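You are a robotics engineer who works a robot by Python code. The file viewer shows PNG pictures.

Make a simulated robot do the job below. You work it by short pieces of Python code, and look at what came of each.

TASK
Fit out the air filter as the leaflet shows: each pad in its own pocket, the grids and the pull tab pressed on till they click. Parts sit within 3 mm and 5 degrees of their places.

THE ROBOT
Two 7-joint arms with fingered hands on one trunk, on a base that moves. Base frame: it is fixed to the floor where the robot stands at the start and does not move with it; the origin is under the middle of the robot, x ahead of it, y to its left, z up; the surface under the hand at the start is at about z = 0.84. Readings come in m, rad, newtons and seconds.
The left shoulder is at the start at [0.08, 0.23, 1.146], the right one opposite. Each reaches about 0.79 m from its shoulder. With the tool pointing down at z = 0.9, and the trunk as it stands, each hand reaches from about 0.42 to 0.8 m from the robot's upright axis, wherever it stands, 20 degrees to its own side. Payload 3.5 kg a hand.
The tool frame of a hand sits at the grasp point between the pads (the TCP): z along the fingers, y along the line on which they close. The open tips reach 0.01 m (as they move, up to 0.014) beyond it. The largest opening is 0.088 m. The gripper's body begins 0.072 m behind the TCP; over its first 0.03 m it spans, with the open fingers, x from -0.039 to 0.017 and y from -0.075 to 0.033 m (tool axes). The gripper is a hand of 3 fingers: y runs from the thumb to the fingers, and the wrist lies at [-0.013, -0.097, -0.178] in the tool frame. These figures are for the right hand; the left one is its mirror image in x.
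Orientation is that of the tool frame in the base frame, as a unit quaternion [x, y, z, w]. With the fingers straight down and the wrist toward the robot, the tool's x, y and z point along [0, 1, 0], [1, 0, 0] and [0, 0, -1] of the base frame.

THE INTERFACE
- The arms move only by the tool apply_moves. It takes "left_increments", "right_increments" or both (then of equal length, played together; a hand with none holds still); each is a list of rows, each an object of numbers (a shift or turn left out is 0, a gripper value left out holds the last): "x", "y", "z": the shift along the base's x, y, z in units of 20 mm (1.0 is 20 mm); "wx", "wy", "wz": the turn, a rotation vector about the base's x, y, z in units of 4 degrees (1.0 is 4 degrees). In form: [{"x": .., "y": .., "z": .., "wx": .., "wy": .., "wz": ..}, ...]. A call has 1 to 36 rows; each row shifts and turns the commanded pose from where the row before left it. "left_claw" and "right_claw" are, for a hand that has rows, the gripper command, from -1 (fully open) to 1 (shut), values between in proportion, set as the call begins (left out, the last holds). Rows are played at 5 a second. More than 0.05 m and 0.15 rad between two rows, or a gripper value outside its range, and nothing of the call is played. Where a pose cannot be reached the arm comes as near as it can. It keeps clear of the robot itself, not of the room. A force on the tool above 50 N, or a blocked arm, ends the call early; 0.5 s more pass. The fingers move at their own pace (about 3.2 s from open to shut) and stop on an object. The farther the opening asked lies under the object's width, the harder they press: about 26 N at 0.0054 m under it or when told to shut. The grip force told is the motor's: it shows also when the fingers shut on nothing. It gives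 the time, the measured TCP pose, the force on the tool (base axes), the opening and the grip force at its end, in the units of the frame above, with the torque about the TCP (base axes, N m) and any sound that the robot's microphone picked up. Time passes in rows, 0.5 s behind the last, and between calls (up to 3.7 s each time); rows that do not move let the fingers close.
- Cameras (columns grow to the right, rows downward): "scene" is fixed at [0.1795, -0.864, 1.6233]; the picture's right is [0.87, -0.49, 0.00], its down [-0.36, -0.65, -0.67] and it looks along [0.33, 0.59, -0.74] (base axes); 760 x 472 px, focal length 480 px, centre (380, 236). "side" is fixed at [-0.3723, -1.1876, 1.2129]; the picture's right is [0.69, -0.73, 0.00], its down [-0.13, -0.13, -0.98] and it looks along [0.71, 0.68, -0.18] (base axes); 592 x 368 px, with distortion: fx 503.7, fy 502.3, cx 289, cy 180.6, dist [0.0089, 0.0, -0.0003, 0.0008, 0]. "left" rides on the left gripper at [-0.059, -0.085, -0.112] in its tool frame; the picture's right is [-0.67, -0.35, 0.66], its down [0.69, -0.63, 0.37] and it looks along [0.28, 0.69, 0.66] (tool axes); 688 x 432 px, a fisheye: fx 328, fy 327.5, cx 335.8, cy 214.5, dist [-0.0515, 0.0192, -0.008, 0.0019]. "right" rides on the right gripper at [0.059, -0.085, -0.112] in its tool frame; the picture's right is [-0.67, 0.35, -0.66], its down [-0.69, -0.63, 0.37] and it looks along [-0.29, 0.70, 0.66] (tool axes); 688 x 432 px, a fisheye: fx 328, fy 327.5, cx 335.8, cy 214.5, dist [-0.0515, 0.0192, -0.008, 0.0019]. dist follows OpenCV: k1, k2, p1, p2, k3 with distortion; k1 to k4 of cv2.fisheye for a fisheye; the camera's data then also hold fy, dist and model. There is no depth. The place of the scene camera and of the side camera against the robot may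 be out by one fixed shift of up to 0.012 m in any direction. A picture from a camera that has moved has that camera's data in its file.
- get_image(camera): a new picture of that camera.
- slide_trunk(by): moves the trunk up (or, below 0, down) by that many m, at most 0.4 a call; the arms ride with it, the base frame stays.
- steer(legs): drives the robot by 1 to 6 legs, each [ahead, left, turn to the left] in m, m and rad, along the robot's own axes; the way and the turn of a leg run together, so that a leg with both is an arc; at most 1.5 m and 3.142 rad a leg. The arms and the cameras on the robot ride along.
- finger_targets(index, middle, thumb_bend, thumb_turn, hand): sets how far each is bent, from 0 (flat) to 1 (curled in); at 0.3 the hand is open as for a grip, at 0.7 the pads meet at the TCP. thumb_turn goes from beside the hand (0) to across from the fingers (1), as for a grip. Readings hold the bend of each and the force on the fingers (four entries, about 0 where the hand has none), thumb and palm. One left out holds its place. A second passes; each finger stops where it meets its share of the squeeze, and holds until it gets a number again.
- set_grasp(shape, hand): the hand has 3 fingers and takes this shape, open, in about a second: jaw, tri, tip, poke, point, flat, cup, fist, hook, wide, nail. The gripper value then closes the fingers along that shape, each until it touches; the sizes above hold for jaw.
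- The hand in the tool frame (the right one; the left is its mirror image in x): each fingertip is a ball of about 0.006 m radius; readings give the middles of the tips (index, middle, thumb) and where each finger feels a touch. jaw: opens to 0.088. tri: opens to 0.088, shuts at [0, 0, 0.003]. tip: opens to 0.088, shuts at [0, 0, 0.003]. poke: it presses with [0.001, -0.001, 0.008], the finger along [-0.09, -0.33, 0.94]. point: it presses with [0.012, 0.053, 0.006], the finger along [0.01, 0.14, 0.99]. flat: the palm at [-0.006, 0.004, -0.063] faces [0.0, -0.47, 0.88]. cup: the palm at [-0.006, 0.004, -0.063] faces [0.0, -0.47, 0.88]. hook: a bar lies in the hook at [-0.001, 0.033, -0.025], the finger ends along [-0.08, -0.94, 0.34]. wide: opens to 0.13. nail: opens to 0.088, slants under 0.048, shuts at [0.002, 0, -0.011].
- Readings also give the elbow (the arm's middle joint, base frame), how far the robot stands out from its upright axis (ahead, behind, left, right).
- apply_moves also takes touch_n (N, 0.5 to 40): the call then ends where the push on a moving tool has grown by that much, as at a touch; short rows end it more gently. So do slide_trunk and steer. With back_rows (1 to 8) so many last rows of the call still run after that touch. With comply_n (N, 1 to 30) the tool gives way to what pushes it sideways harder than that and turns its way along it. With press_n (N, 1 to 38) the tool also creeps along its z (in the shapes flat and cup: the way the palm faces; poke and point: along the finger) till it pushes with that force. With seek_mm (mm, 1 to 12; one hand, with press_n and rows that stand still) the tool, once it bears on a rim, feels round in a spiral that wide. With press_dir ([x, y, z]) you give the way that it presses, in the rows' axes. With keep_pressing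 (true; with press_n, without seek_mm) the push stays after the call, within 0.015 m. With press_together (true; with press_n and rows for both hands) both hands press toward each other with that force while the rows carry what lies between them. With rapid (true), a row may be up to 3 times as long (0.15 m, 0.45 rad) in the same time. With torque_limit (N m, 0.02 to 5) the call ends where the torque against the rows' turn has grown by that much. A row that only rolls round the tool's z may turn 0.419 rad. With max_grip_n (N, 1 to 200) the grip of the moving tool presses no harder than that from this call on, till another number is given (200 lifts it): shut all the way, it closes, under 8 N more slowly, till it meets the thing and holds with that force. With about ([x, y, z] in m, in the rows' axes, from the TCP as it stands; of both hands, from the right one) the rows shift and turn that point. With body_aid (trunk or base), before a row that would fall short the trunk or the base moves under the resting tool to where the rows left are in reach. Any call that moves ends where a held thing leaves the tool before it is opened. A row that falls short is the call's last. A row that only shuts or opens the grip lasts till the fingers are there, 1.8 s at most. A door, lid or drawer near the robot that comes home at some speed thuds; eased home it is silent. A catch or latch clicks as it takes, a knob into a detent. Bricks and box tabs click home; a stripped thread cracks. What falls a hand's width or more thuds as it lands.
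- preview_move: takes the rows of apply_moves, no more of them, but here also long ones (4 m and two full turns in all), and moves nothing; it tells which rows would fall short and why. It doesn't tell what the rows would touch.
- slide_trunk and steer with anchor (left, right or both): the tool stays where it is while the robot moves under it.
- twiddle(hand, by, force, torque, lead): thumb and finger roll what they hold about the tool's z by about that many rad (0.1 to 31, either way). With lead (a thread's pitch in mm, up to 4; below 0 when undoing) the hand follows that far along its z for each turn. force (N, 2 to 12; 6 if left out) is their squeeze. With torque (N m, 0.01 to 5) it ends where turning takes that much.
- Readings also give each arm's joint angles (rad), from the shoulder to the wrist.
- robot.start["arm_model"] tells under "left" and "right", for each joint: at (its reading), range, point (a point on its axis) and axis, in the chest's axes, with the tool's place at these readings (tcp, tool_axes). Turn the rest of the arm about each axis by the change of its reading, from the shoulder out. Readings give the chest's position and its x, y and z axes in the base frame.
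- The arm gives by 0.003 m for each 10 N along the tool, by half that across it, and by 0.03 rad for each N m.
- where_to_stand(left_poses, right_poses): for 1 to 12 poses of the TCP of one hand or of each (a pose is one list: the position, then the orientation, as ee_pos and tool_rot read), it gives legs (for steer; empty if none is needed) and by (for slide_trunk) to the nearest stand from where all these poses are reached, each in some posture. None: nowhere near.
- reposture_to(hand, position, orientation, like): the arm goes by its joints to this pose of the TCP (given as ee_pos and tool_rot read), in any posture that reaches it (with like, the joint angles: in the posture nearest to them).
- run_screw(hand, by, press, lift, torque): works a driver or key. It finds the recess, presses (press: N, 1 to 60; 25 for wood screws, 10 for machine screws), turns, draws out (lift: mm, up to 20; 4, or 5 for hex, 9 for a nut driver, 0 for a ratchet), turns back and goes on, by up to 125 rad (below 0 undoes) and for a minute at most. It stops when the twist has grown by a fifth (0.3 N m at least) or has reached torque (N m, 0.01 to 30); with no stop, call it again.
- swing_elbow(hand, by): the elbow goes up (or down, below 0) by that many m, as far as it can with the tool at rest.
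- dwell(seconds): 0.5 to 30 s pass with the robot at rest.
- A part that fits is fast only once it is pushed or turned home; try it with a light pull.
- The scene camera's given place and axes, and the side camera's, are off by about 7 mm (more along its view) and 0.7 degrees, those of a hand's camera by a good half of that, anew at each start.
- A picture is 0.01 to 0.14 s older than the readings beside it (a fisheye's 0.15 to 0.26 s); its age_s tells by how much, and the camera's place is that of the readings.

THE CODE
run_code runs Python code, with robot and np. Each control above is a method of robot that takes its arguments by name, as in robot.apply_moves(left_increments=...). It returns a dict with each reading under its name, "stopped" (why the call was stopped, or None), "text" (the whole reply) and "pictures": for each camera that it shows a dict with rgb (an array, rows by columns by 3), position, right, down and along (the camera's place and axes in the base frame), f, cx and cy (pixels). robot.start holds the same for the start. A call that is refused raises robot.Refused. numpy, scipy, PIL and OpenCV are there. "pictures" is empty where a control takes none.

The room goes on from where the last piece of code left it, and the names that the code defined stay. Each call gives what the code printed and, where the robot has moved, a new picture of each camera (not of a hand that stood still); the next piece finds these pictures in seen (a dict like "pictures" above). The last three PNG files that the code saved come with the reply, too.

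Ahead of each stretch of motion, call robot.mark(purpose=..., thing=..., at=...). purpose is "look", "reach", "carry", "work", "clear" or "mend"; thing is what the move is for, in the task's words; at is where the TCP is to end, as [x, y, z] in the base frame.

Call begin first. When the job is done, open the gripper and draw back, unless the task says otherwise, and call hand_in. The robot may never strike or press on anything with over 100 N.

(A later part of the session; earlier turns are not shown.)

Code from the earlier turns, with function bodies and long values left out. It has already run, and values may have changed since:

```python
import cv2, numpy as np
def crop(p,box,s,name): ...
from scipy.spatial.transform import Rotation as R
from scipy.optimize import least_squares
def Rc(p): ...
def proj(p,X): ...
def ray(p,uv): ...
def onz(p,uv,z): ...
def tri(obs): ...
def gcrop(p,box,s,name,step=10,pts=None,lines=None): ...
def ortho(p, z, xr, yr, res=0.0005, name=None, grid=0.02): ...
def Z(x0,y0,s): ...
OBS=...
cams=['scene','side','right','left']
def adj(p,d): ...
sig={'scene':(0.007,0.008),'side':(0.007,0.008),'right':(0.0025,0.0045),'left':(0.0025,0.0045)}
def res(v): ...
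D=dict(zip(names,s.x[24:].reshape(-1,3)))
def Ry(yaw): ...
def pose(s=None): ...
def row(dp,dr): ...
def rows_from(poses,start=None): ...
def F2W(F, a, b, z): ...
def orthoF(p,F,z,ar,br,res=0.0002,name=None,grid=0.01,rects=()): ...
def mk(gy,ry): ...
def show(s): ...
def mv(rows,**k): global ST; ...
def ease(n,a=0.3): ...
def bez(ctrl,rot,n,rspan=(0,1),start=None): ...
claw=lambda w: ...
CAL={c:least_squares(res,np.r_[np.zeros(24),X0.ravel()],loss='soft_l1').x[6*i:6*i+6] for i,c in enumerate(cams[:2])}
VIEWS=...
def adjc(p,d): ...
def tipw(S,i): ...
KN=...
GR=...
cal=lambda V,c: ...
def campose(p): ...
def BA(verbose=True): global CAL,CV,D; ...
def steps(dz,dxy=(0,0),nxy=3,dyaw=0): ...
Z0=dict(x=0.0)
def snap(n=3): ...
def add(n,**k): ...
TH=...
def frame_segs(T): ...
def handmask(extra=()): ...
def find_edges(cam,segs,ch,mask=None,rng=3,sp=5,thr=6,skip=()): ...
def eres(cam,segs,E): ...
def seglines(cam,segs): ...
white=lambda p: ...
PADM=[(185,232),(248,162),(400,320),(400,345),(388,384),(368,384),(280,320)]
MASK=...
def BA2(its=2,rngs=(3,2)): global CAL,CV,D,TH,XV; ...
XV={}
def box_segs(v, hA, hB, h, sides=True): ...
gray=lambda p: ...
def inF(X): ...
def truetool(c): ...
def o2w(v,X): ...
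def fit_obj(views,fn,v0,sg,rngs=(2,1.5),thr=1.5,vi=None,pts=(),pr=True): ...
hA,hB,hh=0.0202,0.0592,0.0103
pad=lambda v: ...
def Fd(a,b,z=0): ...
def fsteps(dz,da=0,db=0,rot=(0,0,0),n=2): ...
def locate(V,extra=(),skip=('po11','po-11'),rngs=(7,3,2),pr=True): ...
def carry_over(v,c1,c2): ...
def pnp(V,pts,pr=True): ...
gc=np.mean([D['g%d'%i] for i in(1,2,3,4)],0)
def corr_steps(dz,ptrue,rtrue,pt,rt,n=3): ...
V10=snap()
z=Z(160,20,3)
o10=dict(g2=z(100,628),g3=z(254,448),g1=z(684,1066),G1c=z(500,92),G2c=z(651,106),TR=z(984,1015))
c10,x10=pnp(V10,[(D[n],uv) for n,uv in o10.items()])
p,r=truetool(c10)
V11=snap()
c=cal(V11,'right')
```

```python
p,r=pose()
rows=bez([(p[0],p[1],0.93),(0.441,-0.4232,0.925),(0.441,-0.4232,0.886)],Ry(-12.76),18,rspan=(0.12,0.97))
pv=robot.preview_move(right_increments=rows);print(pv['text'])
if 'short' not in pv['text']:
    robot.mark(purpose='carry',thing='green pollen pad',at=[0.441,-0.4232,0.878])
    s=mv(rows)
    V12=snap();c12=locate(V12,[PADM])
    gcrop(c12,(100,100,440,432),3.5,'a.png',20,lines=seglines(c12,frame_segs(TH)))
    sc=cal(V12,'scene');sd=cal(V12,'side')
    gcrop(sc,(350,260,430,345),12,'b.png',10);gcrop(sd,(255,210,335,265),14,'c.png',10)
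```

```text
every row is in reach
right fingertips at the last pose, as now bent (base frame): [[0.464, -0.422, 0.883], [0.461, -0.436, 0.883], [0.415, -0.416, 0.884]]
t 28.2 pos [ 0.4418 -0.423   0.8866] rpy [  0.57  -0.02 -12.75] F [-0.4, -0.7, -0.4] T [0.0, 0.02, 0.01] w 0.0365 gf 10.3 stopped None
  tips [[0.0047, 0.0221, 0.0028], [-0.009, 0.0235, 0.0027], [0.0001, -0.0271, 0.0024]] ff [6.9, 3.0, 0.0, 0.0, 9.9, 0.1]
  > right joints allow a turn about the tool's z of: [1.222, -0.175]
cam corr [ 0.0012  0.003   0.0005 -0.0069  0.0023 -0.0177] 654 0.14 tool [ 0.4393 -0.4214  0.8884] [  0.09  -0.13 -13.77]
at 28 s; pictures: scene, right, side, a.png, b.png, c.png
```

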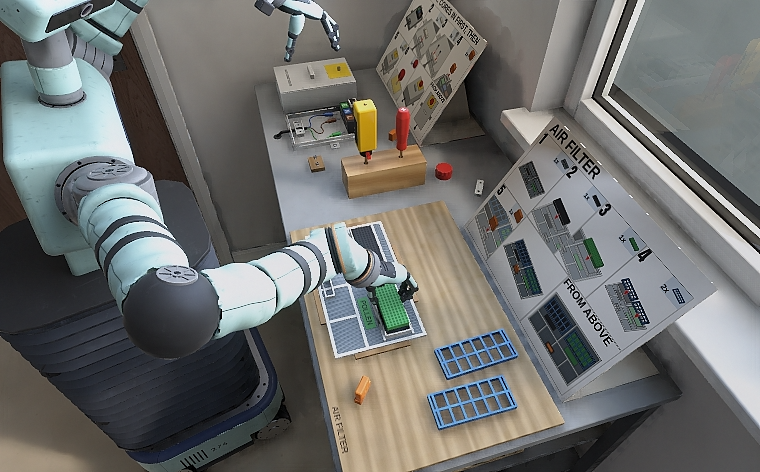

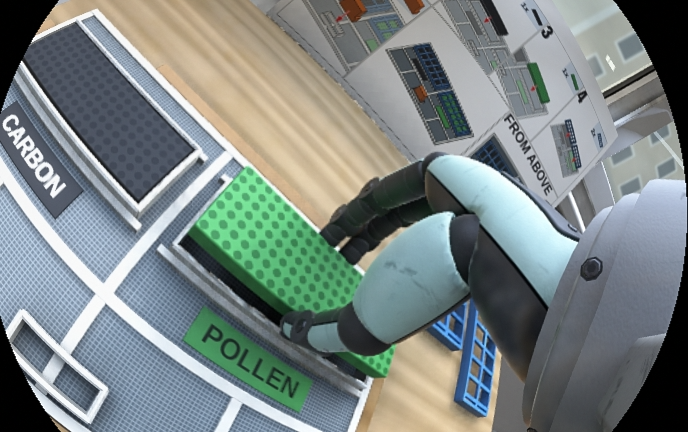

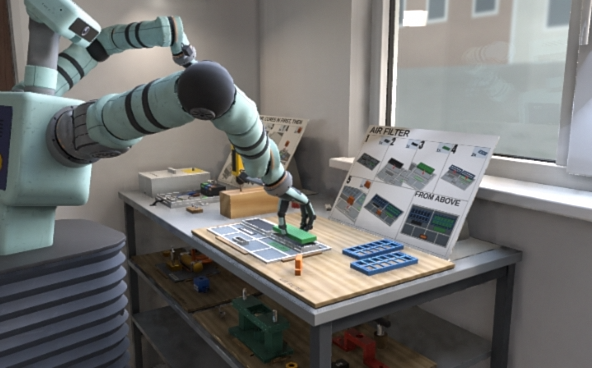

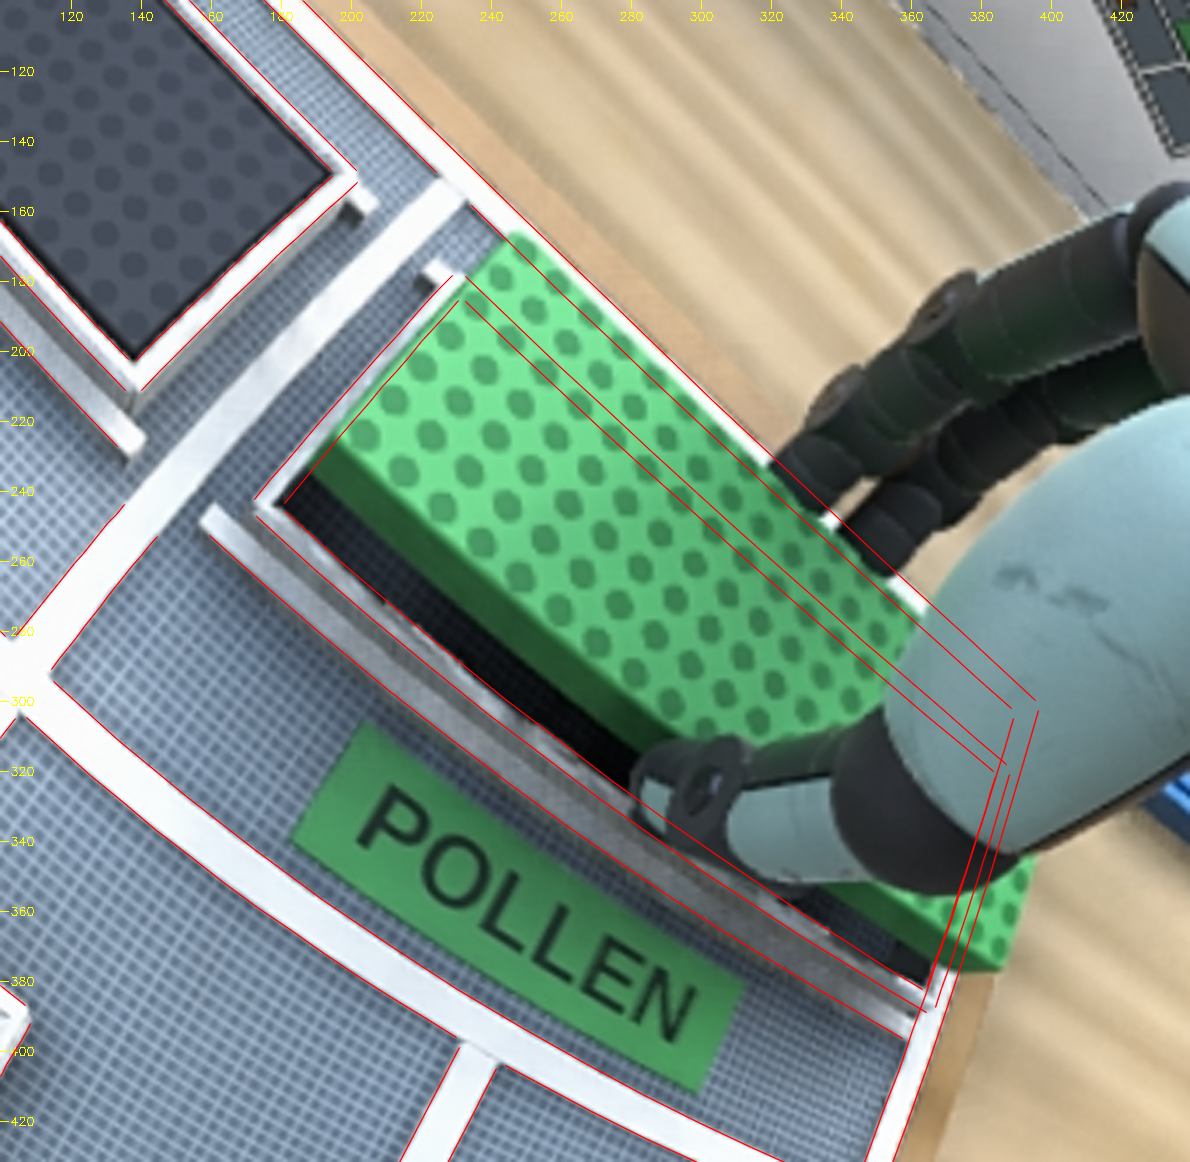

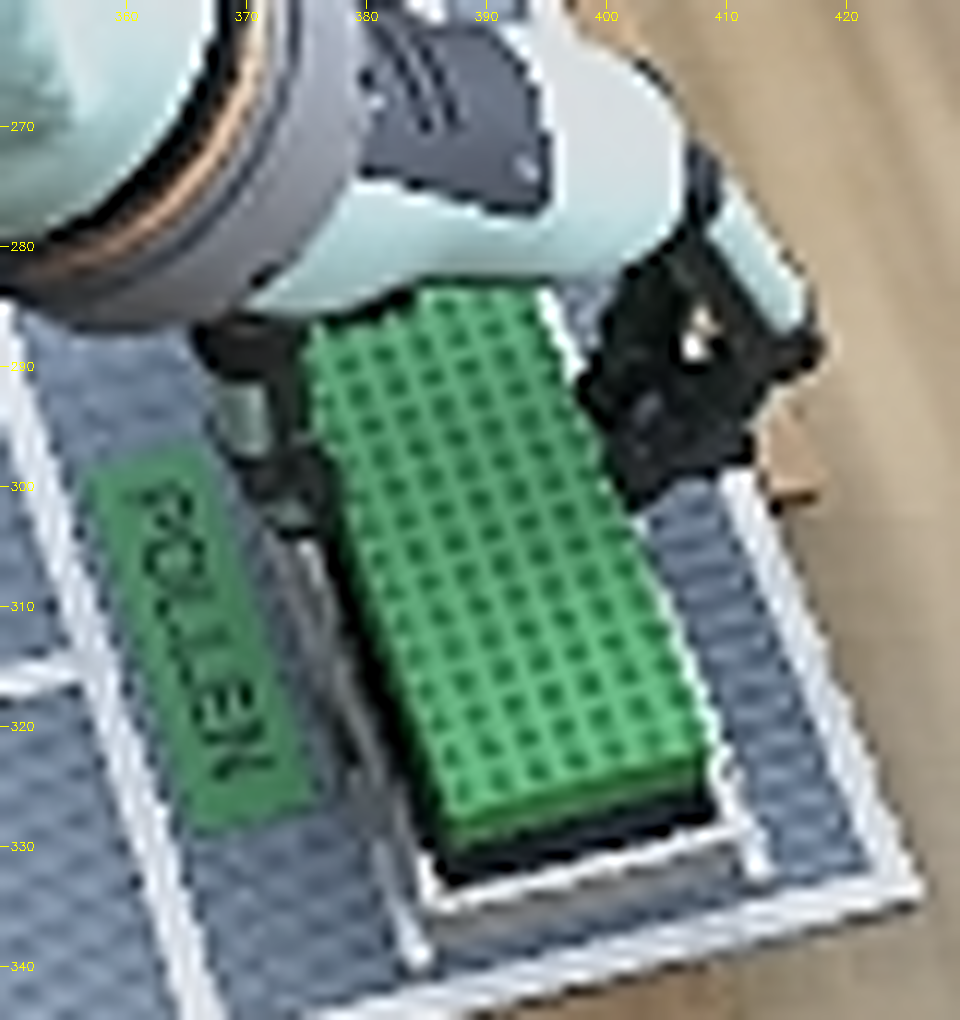

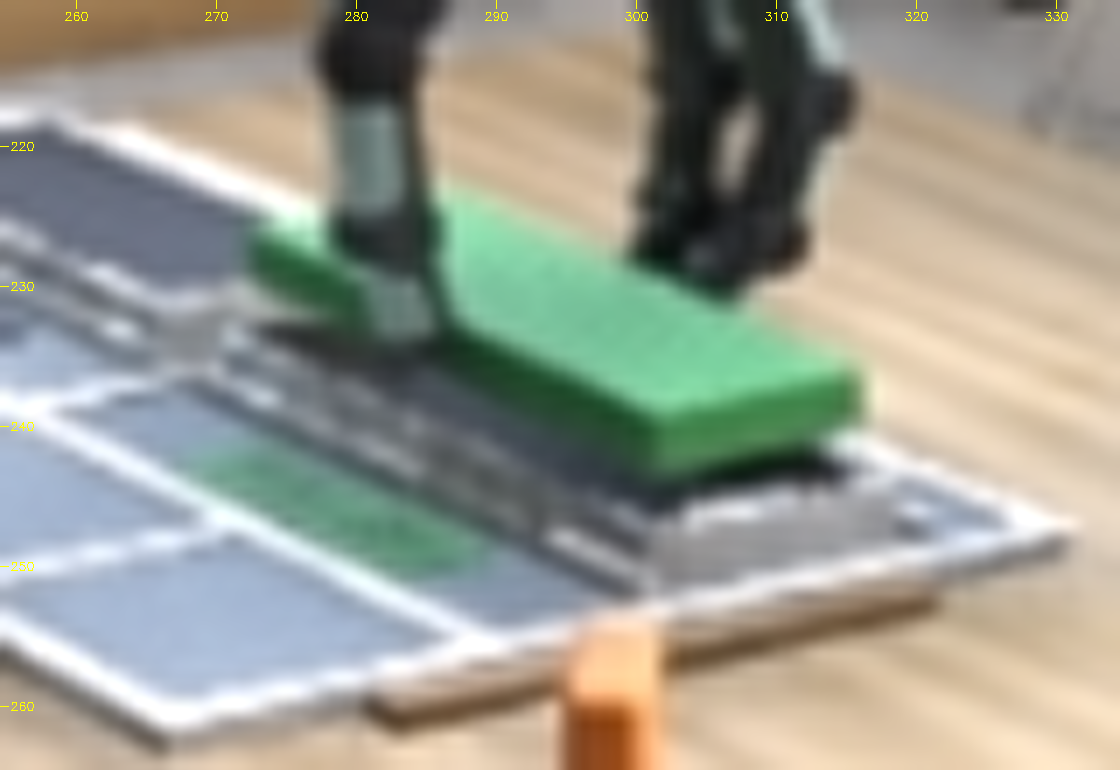

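```python
def BA2(its=2,rngs=(3,2)):
    global CAL,D,CV,TH,XV
    names=list(OBS);rv=[k for k in VIEWS if VIEWS[k][0]=='right'];N=24+6*len(rv);tk=list(TH);ev=list(MASK)
    idx={v:[(i,OBS[n][v]) for i,n in enumerate(names) if v in OBS[n]] for v in VIEWS}
    T0=np.array([TH[k] for k in tk]);sT=np.array([1 if k=='yaw' else .005 if k in('x','y','zt','zp','zl','zs') else .002 for k in tk])
    for n in names:
        if n not in D: D[n]=tri([(VIEWS[c][1],np.array(uv)) for c,uv in OBS[n].items()])[0]
    v=np.r_[np.concatenate([CAL[c] for c in cams]),np.concatenate([XV.get(k,np.zeros(6)) for k in rv]),T0,np.zeros(len(ev)),np.array([D[n] for n in names]).ravel()];M=N+len(tk);K=M+len(ev)
    def cs(v):
        C={k:adjc(p,v[6*cams.index(c):6*cams.index(c)+6]) for k,(c,p) in VIEWS.items()}
        for j,k in enumerate(rv): C[k]=adj(C[k],v[24+6*j:30+6*j])
        return C
    for it in range(its):
        sg=frame_segs(TH)
        EE={k:find_edges(CV[k],sg,white(CV[k]),MASK[k],rngs[it] if k[0]=='r' and k not in('right','r9') else 1.5,skip=(('po11','po-11') if k not in('r2','r4') else ())+(('p','led','so') if k in('scene','r9') else ())) for k in ev}
        def res(v):
            C=cs(v);X=v[K:].reshape(-1,3);r=[];sg=frame_segs(dict(zip(tk,v[N:M])))
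            for k,l in idx.items():
                if l: r.append(((proj(C[k],X[[i for i,_ in l]])-np.array([u for _,u in l]))/0.4).ravel())
            for k,w,uv,s_ in KN:
                cc=adjc(VIEWS[k][1],v[12:18]) if k in rv else C[k]
                r.append((proj(cc,w)[0]-uv)/s_)
            for i,c in enumerate(cams): r+=[v[6*i:6*i+3]/sig[c][0],v[6*i+3:6*i+6]/sig[c][1]]
            r.append((v[24:N].reshape(-1,6)/np.array([.0015]*3+[.005]*3)).ravel())
            DD=dict(zip(names,X))
            for grp in GR:
                z=np.array([DD[g][2] for g in grp]);r.append((z-z.mean())/0.0003)
            r.append((v[N:M]-T0)/sT);r.append(v[M:K]/0.3)
            for j,k in enumerate(ev):
                if len(EE[k]): r.append((eres(C[k],sg,EE[k])-v[M+j])/0.6)
            return np.concatenate(r)
        v=least_squares(res,v,loss='soft_l1',f_scale=1.0,x_scale='jac',max_nfev=20).x
        CAL={c:v[6*i:6*i+6] for i,c in enumerate(cams)};D=dict(zip(names,v[K:].reshape(-1,3)));CV=cs(v);TH=dict(zip(tk,v[N:M]));XV={k:v[24+6*j:30+6*j] for j,k in enumerate(rv)}
    print(v[:N].reshape(-1,6));print({k:round(float(x),5) for k,x in TH.items()});print(v[M:K])
    sg=frame_segs(TH);print({k:(len(EE[k]),round(float(np.median(np.abs(eres(CV[k],sg,EE[k])))),2)) for k in ev if len(EE[k])})
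def addview(k,V,c,extra=()):
    c0=cal(V,'right');VIEWS[k]=('right',V['right']);CV[k]=c;MASK[k]=handmask(extra)
    XV[k]=np.r_[c['position']-c0['position'],R.from_matrix(Rc(c).T@Rc(c0)).as_rotvec()]
addview('r12',V12,c12,[PADM])
BA2();c12=CV['r12']
for a,b in(('g1','g2'),('g2','g3'),('n1','n2'),('n2','n3'),('n1','n4')):print(a,b,np.linalg.norm(D[a]-D[b]))
print(D['B_FL'],D['g1'],D['G1m'])
c=c12;sc=cal(V12,'scene');sd=cal(V12,'side');za=Z(100,100,3.5);zs=Z(350,260,12);zd=Z(255,210,14)
notgreen=lambda p:(p['rgb'].astype(float)@[1,-1,0])
v12=fit_obj([(c,notgreen(c),handmask(),('neartop',))],pad,[0.438,-0.4214,0.889,0,0,-13],[.01,.01,.01,5,5,5],pts=[(c,(hA,hB,0),za(514,229),.5),(c,(-hA,hB,0),za(330,433),.5),(c,(-hA,-hB,0),za(1001,971),.5),
 (sc,(-hA,-hB,0),zs(445,815),.5),(sc,(hA,-hB,0),zs(706,752),.5),(sd,(-hA,-hB,0),zd(659,417),.5),(sd,(hA,-hB,0),zd(865,372),.5),(sd,(-hA,hB,0),zd(245,228),.5)])
print('offset in frame',inF(v12)-[TH['ac'],-TH['bc'],0],v12[3:5],v12[5]-TH['yaw'])
p,r=truetool(c);print(p,r.inv().apply(v12[:3]-p))
gcrop(c,(150,140,420,400),4,'a.png',20,lines=seglines(c,pad(v12)))
gcrop(c,(0,290,140,432),7,'b.png',20,lines=seglines(c,frame_segs(TH)))
```

```text
[[-0.0038  0.0034  0.0004  0.0045 -0.0017 -0.0059]
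 [ 0.0001 -0.0023 -0.0043 -0.0006 -0.0078  0.0034]
 [ 0.0022 -0.002   0.0016  0.0006  0.0044  0.0043]
 [-0.0017 -0.0014 -0.0005  0.0041  0.0031 -0.0093]
 [-0.0001 -0.0013  0.0003  0.0028 -0.0019 -0.0009]
 [ 0.     -0.0001 -0.0023 -0.001  -0.0001 -0.001 ]
 [ 0.0005  0.0002  0.0033  0.001  -0.0038 -0.0042]
 [ 0.0006  0.0005  0.0003 -0.0015 -0.0033 -0.0019]
 [-0.0006 -0.0011  0.0005  0.0022  0.0006  0.0057]
 [-0.0019  0.0041 -0.0003  0.0051  0.0061  0.0358]
 [-0.0002 -0.0003 -0.003   0.0045  0.0001 -0.0033]
 [ 0.0013  0.0024  0.001  -0.0046  0.0013 -0.0184]]
{'x': 0.41982, 'y': -0.34419, 'yaw': -12.73811, 'zt': 0.85989, 'A': 0.08472, 'B': 0.14937, 'w': 0.00601, 'am': -0.02484, 'wr': 0.00588, 'br': 0.07465, 'ac': 0.03476, 'bc': 0.0737, 'Ao': 0.025, 'Bo': 0.06388, 't': 0.00326, 'zp': 0.86938, 'Al': 0.02855, 'Bl': 0.06688, 'zl': 0.86251, 'sa': -0.0657, 'sA': 0.00982, 'sB': 0.02365, 'st': 0.00345, 'zs': 0.86622}
[-0.0697 -0.1932 -0.1295  0.0672  0.0355  0.0436  0.1475  0.2821  0.0276 -0.0613]
{'r5': (458, 0.12), 'r4': (146, 0.2), 'r2': (154, 0.14), 'r1': (20, 0.11), 'right': (598, 0.09), 'scene': (161, 0.08), 'left': (237, 0.15), 'r9': (103, 0.26), 'r8': (540, 0.09), 'r12': (656, 0.12)}
g1 g2 0.11872544136427779
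g2 g3 0.040668761126671976
n1 n2 0.04009185022455631
n2 n3 0.1181313664328018
n1 n4 0.1181415011553725
[ 0.6954 -0.2235  0.8536] [ 0.5163 -0.3902  0.8648] [ 0.5241 -0.582   0.8639]
pts fit [  0.4379  -0.4215   0.8885   1.3161   0.951  -12.8016] [[0.1, 0.4], [0.5, 0.3], [-0.6, -0.5], [-0.2, -0.8], [-0.2, -0.8], [-0.7, -0.8], [-0.5, -0.3], [0.5, -0.6]]
fit [  0.4374  -0.4212   0.8899   1.4511  -0.5806 -12.6544] sd [0.0002 0.0001 0.0003 0.4045 0.6578 0.2189] [(74, 0.12)]
offset in frame [-0.0006  0.0025  0.8899] [ 1.4511 -0.5806] 0.08373710576018567
[ 0.4395 -0.4219  0.8888] [ 0.0002 -0.0021 -0.0011]
at 28 s; pictures: a.png, b.png
```

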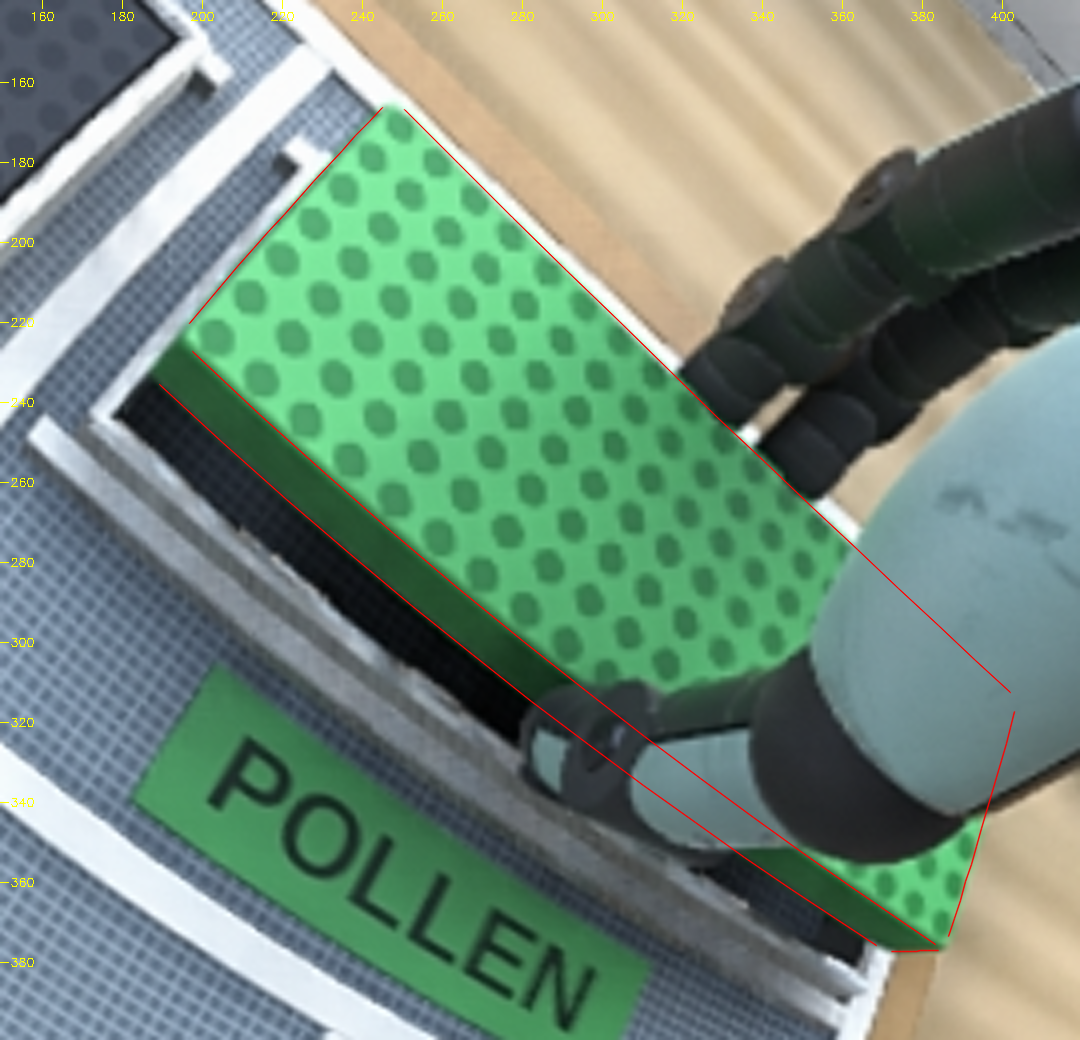

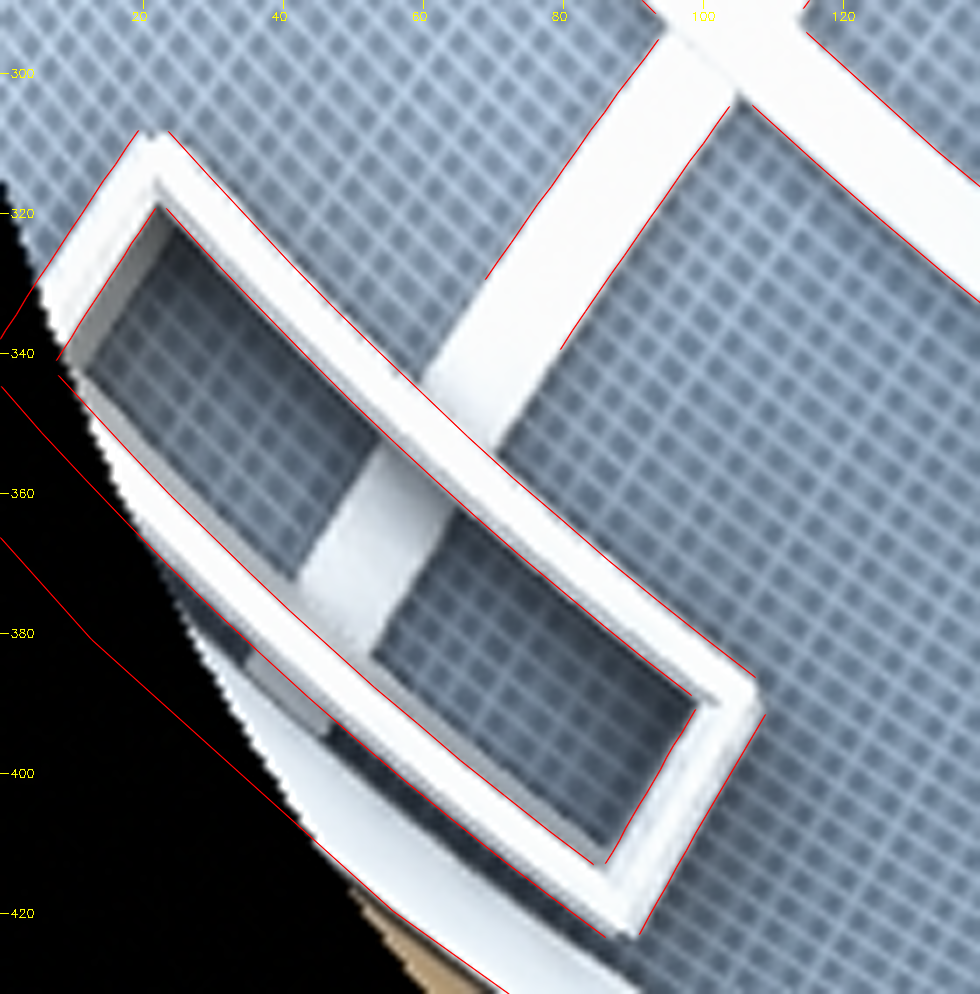

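```python
v12[:3]=[0.4376,-0.4213,0.8893]
s=mv(fsteps([-3,-3,-2.3,-1.7],0.1,-2.0,(-0.8,0,0)),touch_n=3)
V13=snap();c13=locate(V13,[PADM]);v13=carry_over(v12,c12,c13)
print('offset in frame',inF(v13)-[TH['ac'],-TH['bc'],0],v13[3:5],v13[5]-TH['yaw'])
v13b=fit_obj([(c13,notgreen(c13),handmask(),('neartop',))],pad,v13,[.002,.002,.0003,2,0.3,2],rngs=(4,2))
for X in[(hA,hB,-hh),(-hA,hB,-hh),(hA,-hB,-hh),(-hA,-hB,-hh)]:print(inF(o2w(v13b,X))-[TH['ac'],-TH['bc'],TH['zp']])
gcrop(c13,(130,120,420,400),4,'a.png',20,lines=seglines(c13,pad(v13b)))
```

```text
t 29.4 pos [ 0.4412 -0.4236  0.8768] rpy [ -0.47  -0.21 -12.66] F [0.7, -0.7, 1.7] T [0.0, -0.02, 0.03] w 0.0362 gf 10.1 stopped None
  tips [[0.0047, 0.0221, 0.0028], [-0.009, 0.0235, 0.0027], [0.0014, -0.028, 0.0013]] ff [6.4, 4.6, 0.1, 0.1, 9.8, 0.1]
  > right joints allow a turn about the tool's z of: [1.222, -0.175]
cam corr [ 0.0005  0.0003  0.0019  0.0036 -0.0006 -0.0018] 629 0.11 tool [ 0.439  -0.4243  0.8788] [ -0.08  -0.34 -12.82]
offset in frame [-0.0003 -0.0001  0.8794] [ 1.1375 -0.7617] 1.0724493986045864
fit [  0.4367  -0.423    0.8805   1.5304  -0.9967 -12.7224] sd [0.0002 0.0001 0.0003 0.3144 0.4035 0.2054] [(76, 0.19)]
[0.0194 0.06   0.0028]
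[-0.021   0.06    0.0021]
[ 0.0195 -0.0584 -0.0004]
[-0.0209 -0.0584 -0.0011]
at 29 s; pictures: scene, right, side, a.png
```

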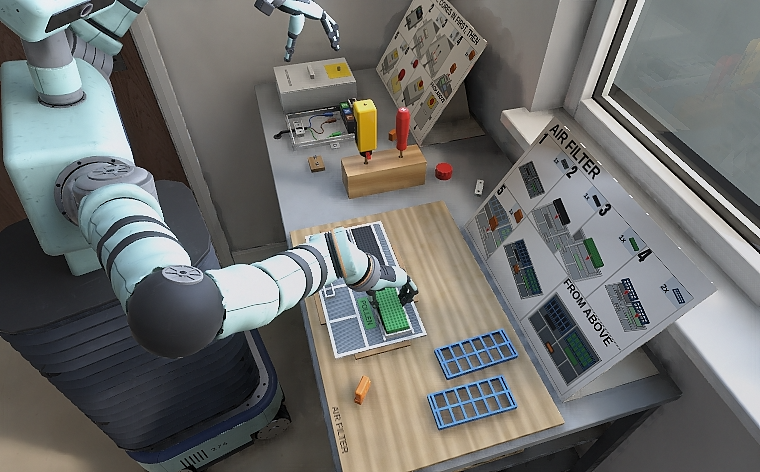

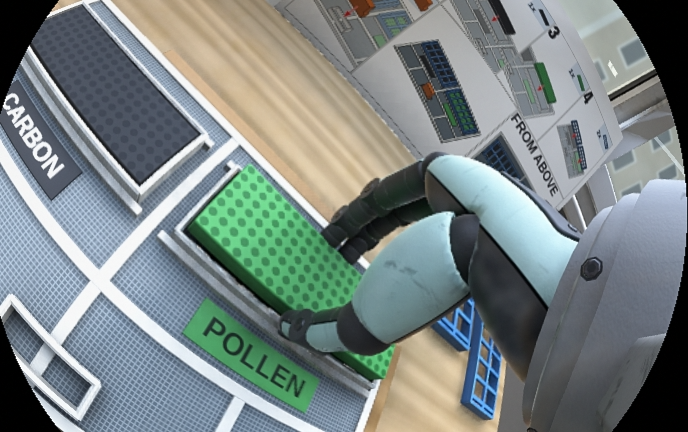

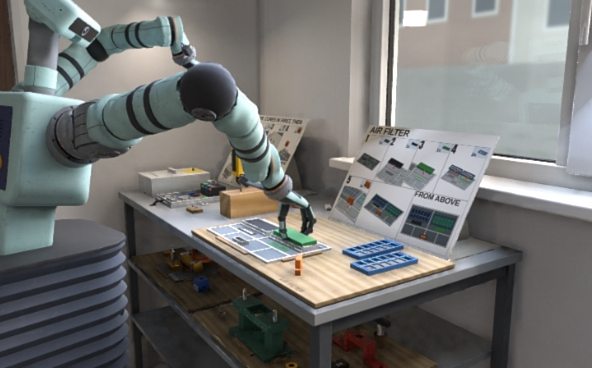

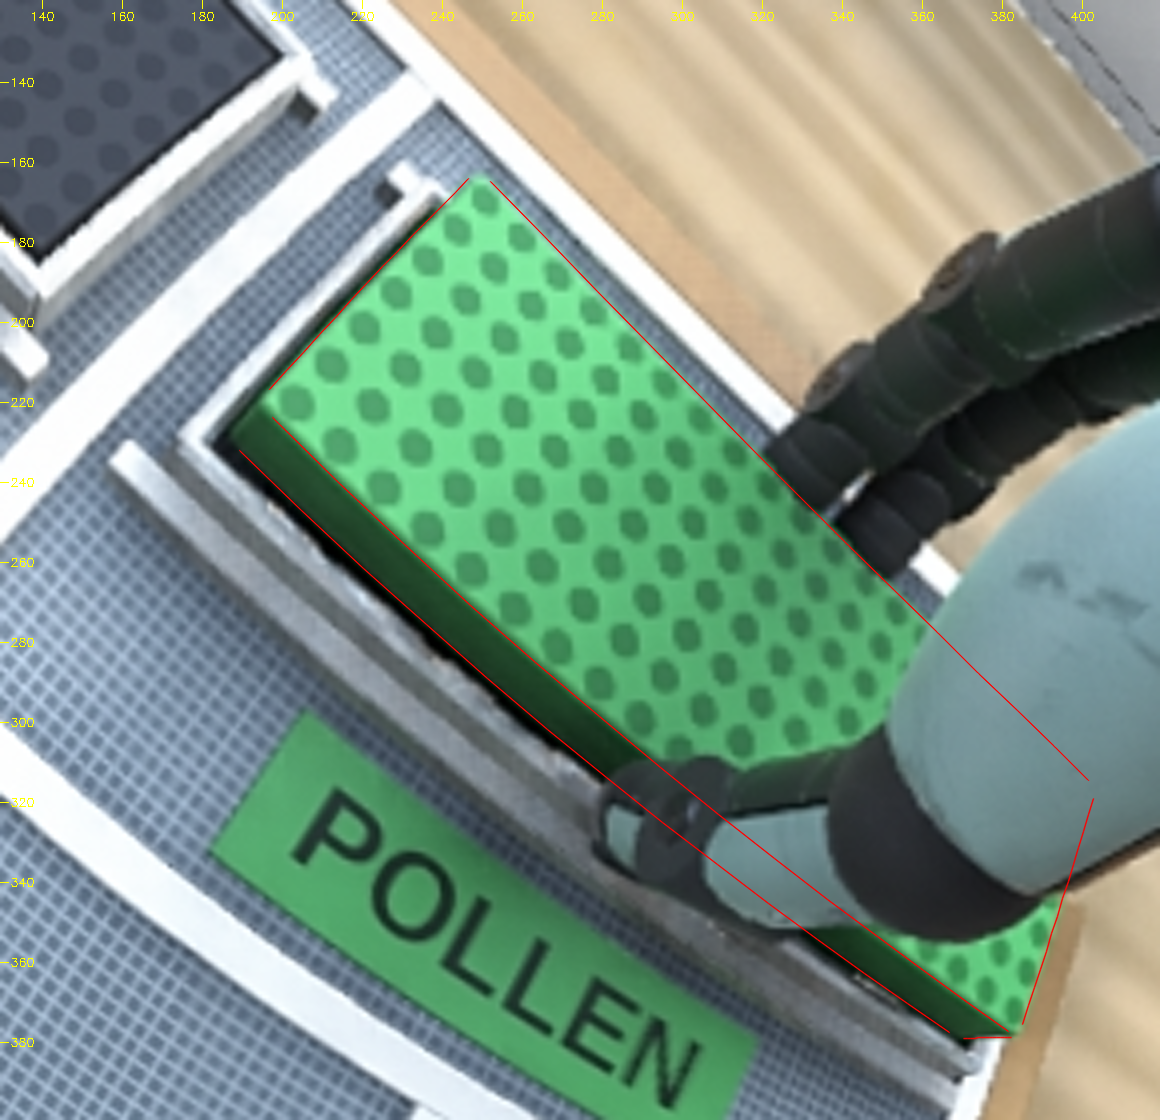

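```python
robot.mark(purpose='clear',thing='green pollen pad',at=[0.441,-0.4236,0.894])
s=mv([Z0,Z0,Z0]+steps([3,7,7]),right_claw=claw(0.066))
V14=snap();c14=locate(V14)
gcrop(c14,(120,130,420,420),4,'a.png',20)
print({n:D[n] for n in D if n[0]=='G'})
```

```text
t 32.0 pos [ 0.4398 -0.4245  0.8938] rpy [ -0.23  -0.11 -12.75] F [0.4, -0.2, 0.1] T [-0.01, 0.04, 0.03] w 0.0671 gf 0.0 stopped None
  tips [[0.0053, 0.0371, 0.0042], [-0.0089, 0.0387, 0.0029], [0.0002, -0.0389, 0.0038]] ff [0.0, 0.1, 0.1, 0.0, 0.0, 0.1]
  > right joints allow a turn about the tool's z of: [1.222, -0.175]
cam corr [ 0.0007  0.002  -0.0026  0.0049 -0.0004 -0.0013] 748 0.11 tool [ 0.4387 -0.4238  0.8911] [ -0.11  -0.32 -12.87]
{'G1a': array([ 0.4638, -0.5423,  0.8642]), 'G1b': array([ 0.4531, -0.5969,  0.8642]), 'G1c': array([ 0.5858, -0.6216,  0.8646]), 'G1m': array([ 0.5241, -0.582 ,  0.8639]), 'G2a': array([ 0.4079, -0.6061,  0.8644]), 'G2b': array([ 0.3945, -0.6613,  0.8644]), 'G2c': array([ 0.5251, -0.6923,  0.8644])}
at 32 s; pictures: scene, right, side, a.png
```

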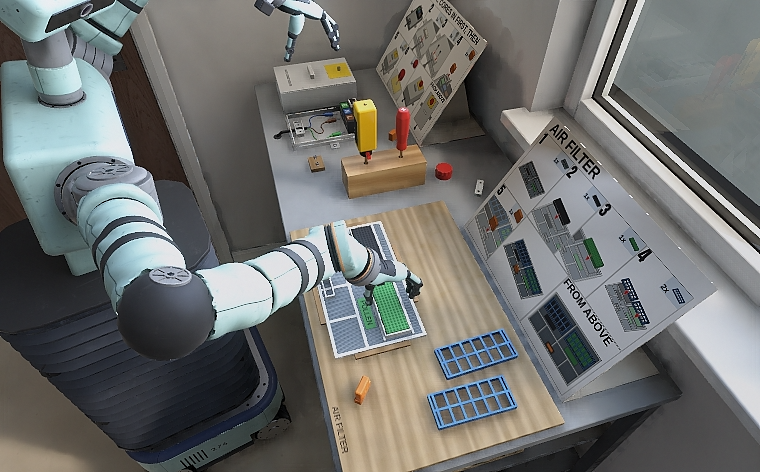

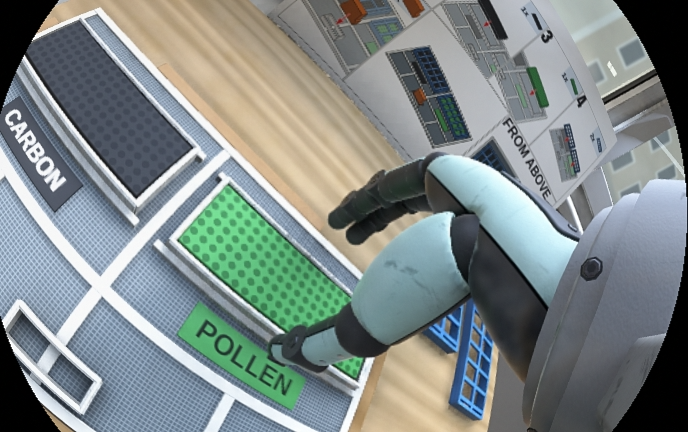

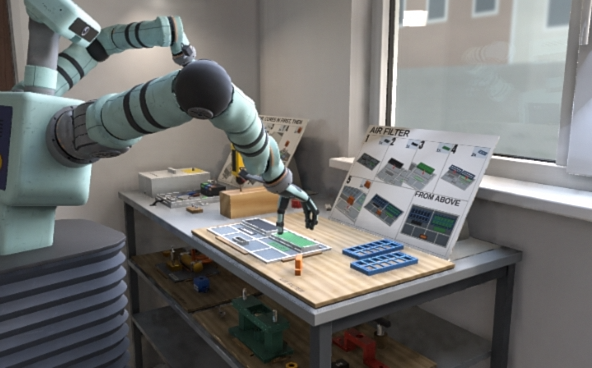

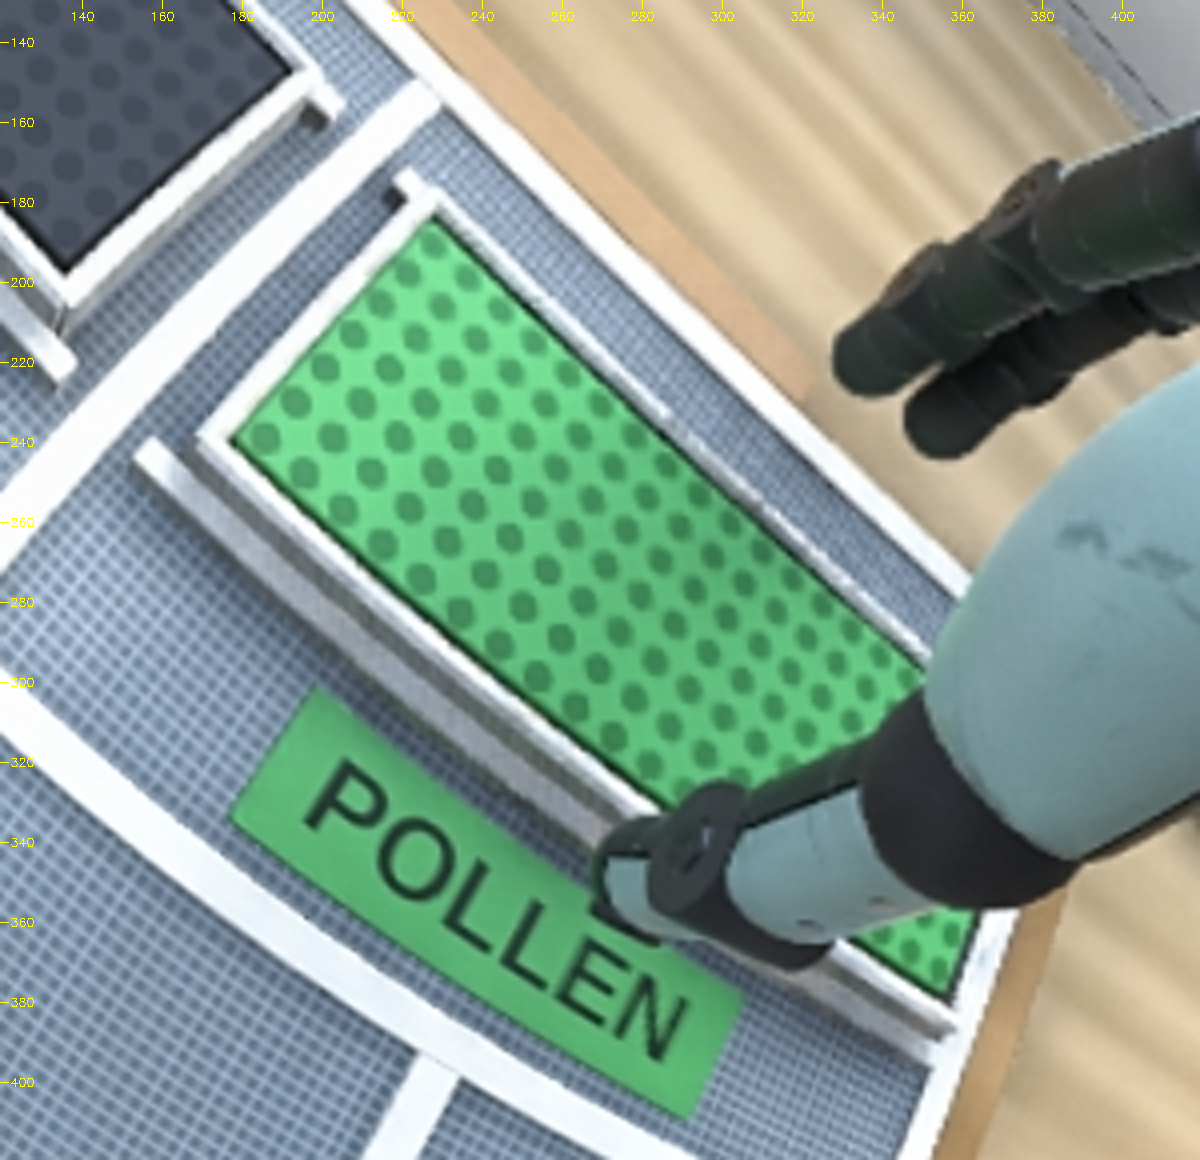

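```python
rows=bez([(0.442,-0.435,0.925),(0.4665,-0.6505,0.93),(0.4665,-0.6505,0.881)],Ry(-103.4),14)
pv=robot.preview_move(right_increments=rows);print(pv['text'])
if 'short' not in pv['text']:
    robot.mark(purpose='reach',thing='first grid',at=[0.4665,-0.6505,0.863])
    s=mv(rows);print(s['right_joint angles'])
    V15=snap();c=cal(V15,'right')
    gcrop(c,(20,100,440,432),3.2,'a.png',20,pts=proj(c,[D[n] for n in D if n[0]=='G' or n=='B_FR']))
```

```text
every row is in reach
right fingertips at the last pose, as now bent (base frame): [[0.463, -0.688, 0.876], [0.449, -0.686, 0.877], [0.476, -0.612, 0.877]]
t 35.2 pos [ 0.4673 -0.6501  0.8809] rpy [  -0.35    0.07 -103.55] F [-0.1, 0.5, -0.7] T [0.0, 0.04, -0.02] w 0.0671 gf 0.1 stopped None
  tips [[0.0053, 0.0371, 0.0042], [-0.0089, 0.0387, 0.0029], [0.0002, -0.0389, 0.0038]] ff [0.0, 0.0, 0.1, 0.0, 0.1, 0.0]
  > right joints allow a turn about the tool's z of: [0.698, -1.222]
[1.592, 1.527, -1.939, 1.253, 1.789, -1.506, 2.409]
at 35 s; pictures: scene, right, side, a.png
```

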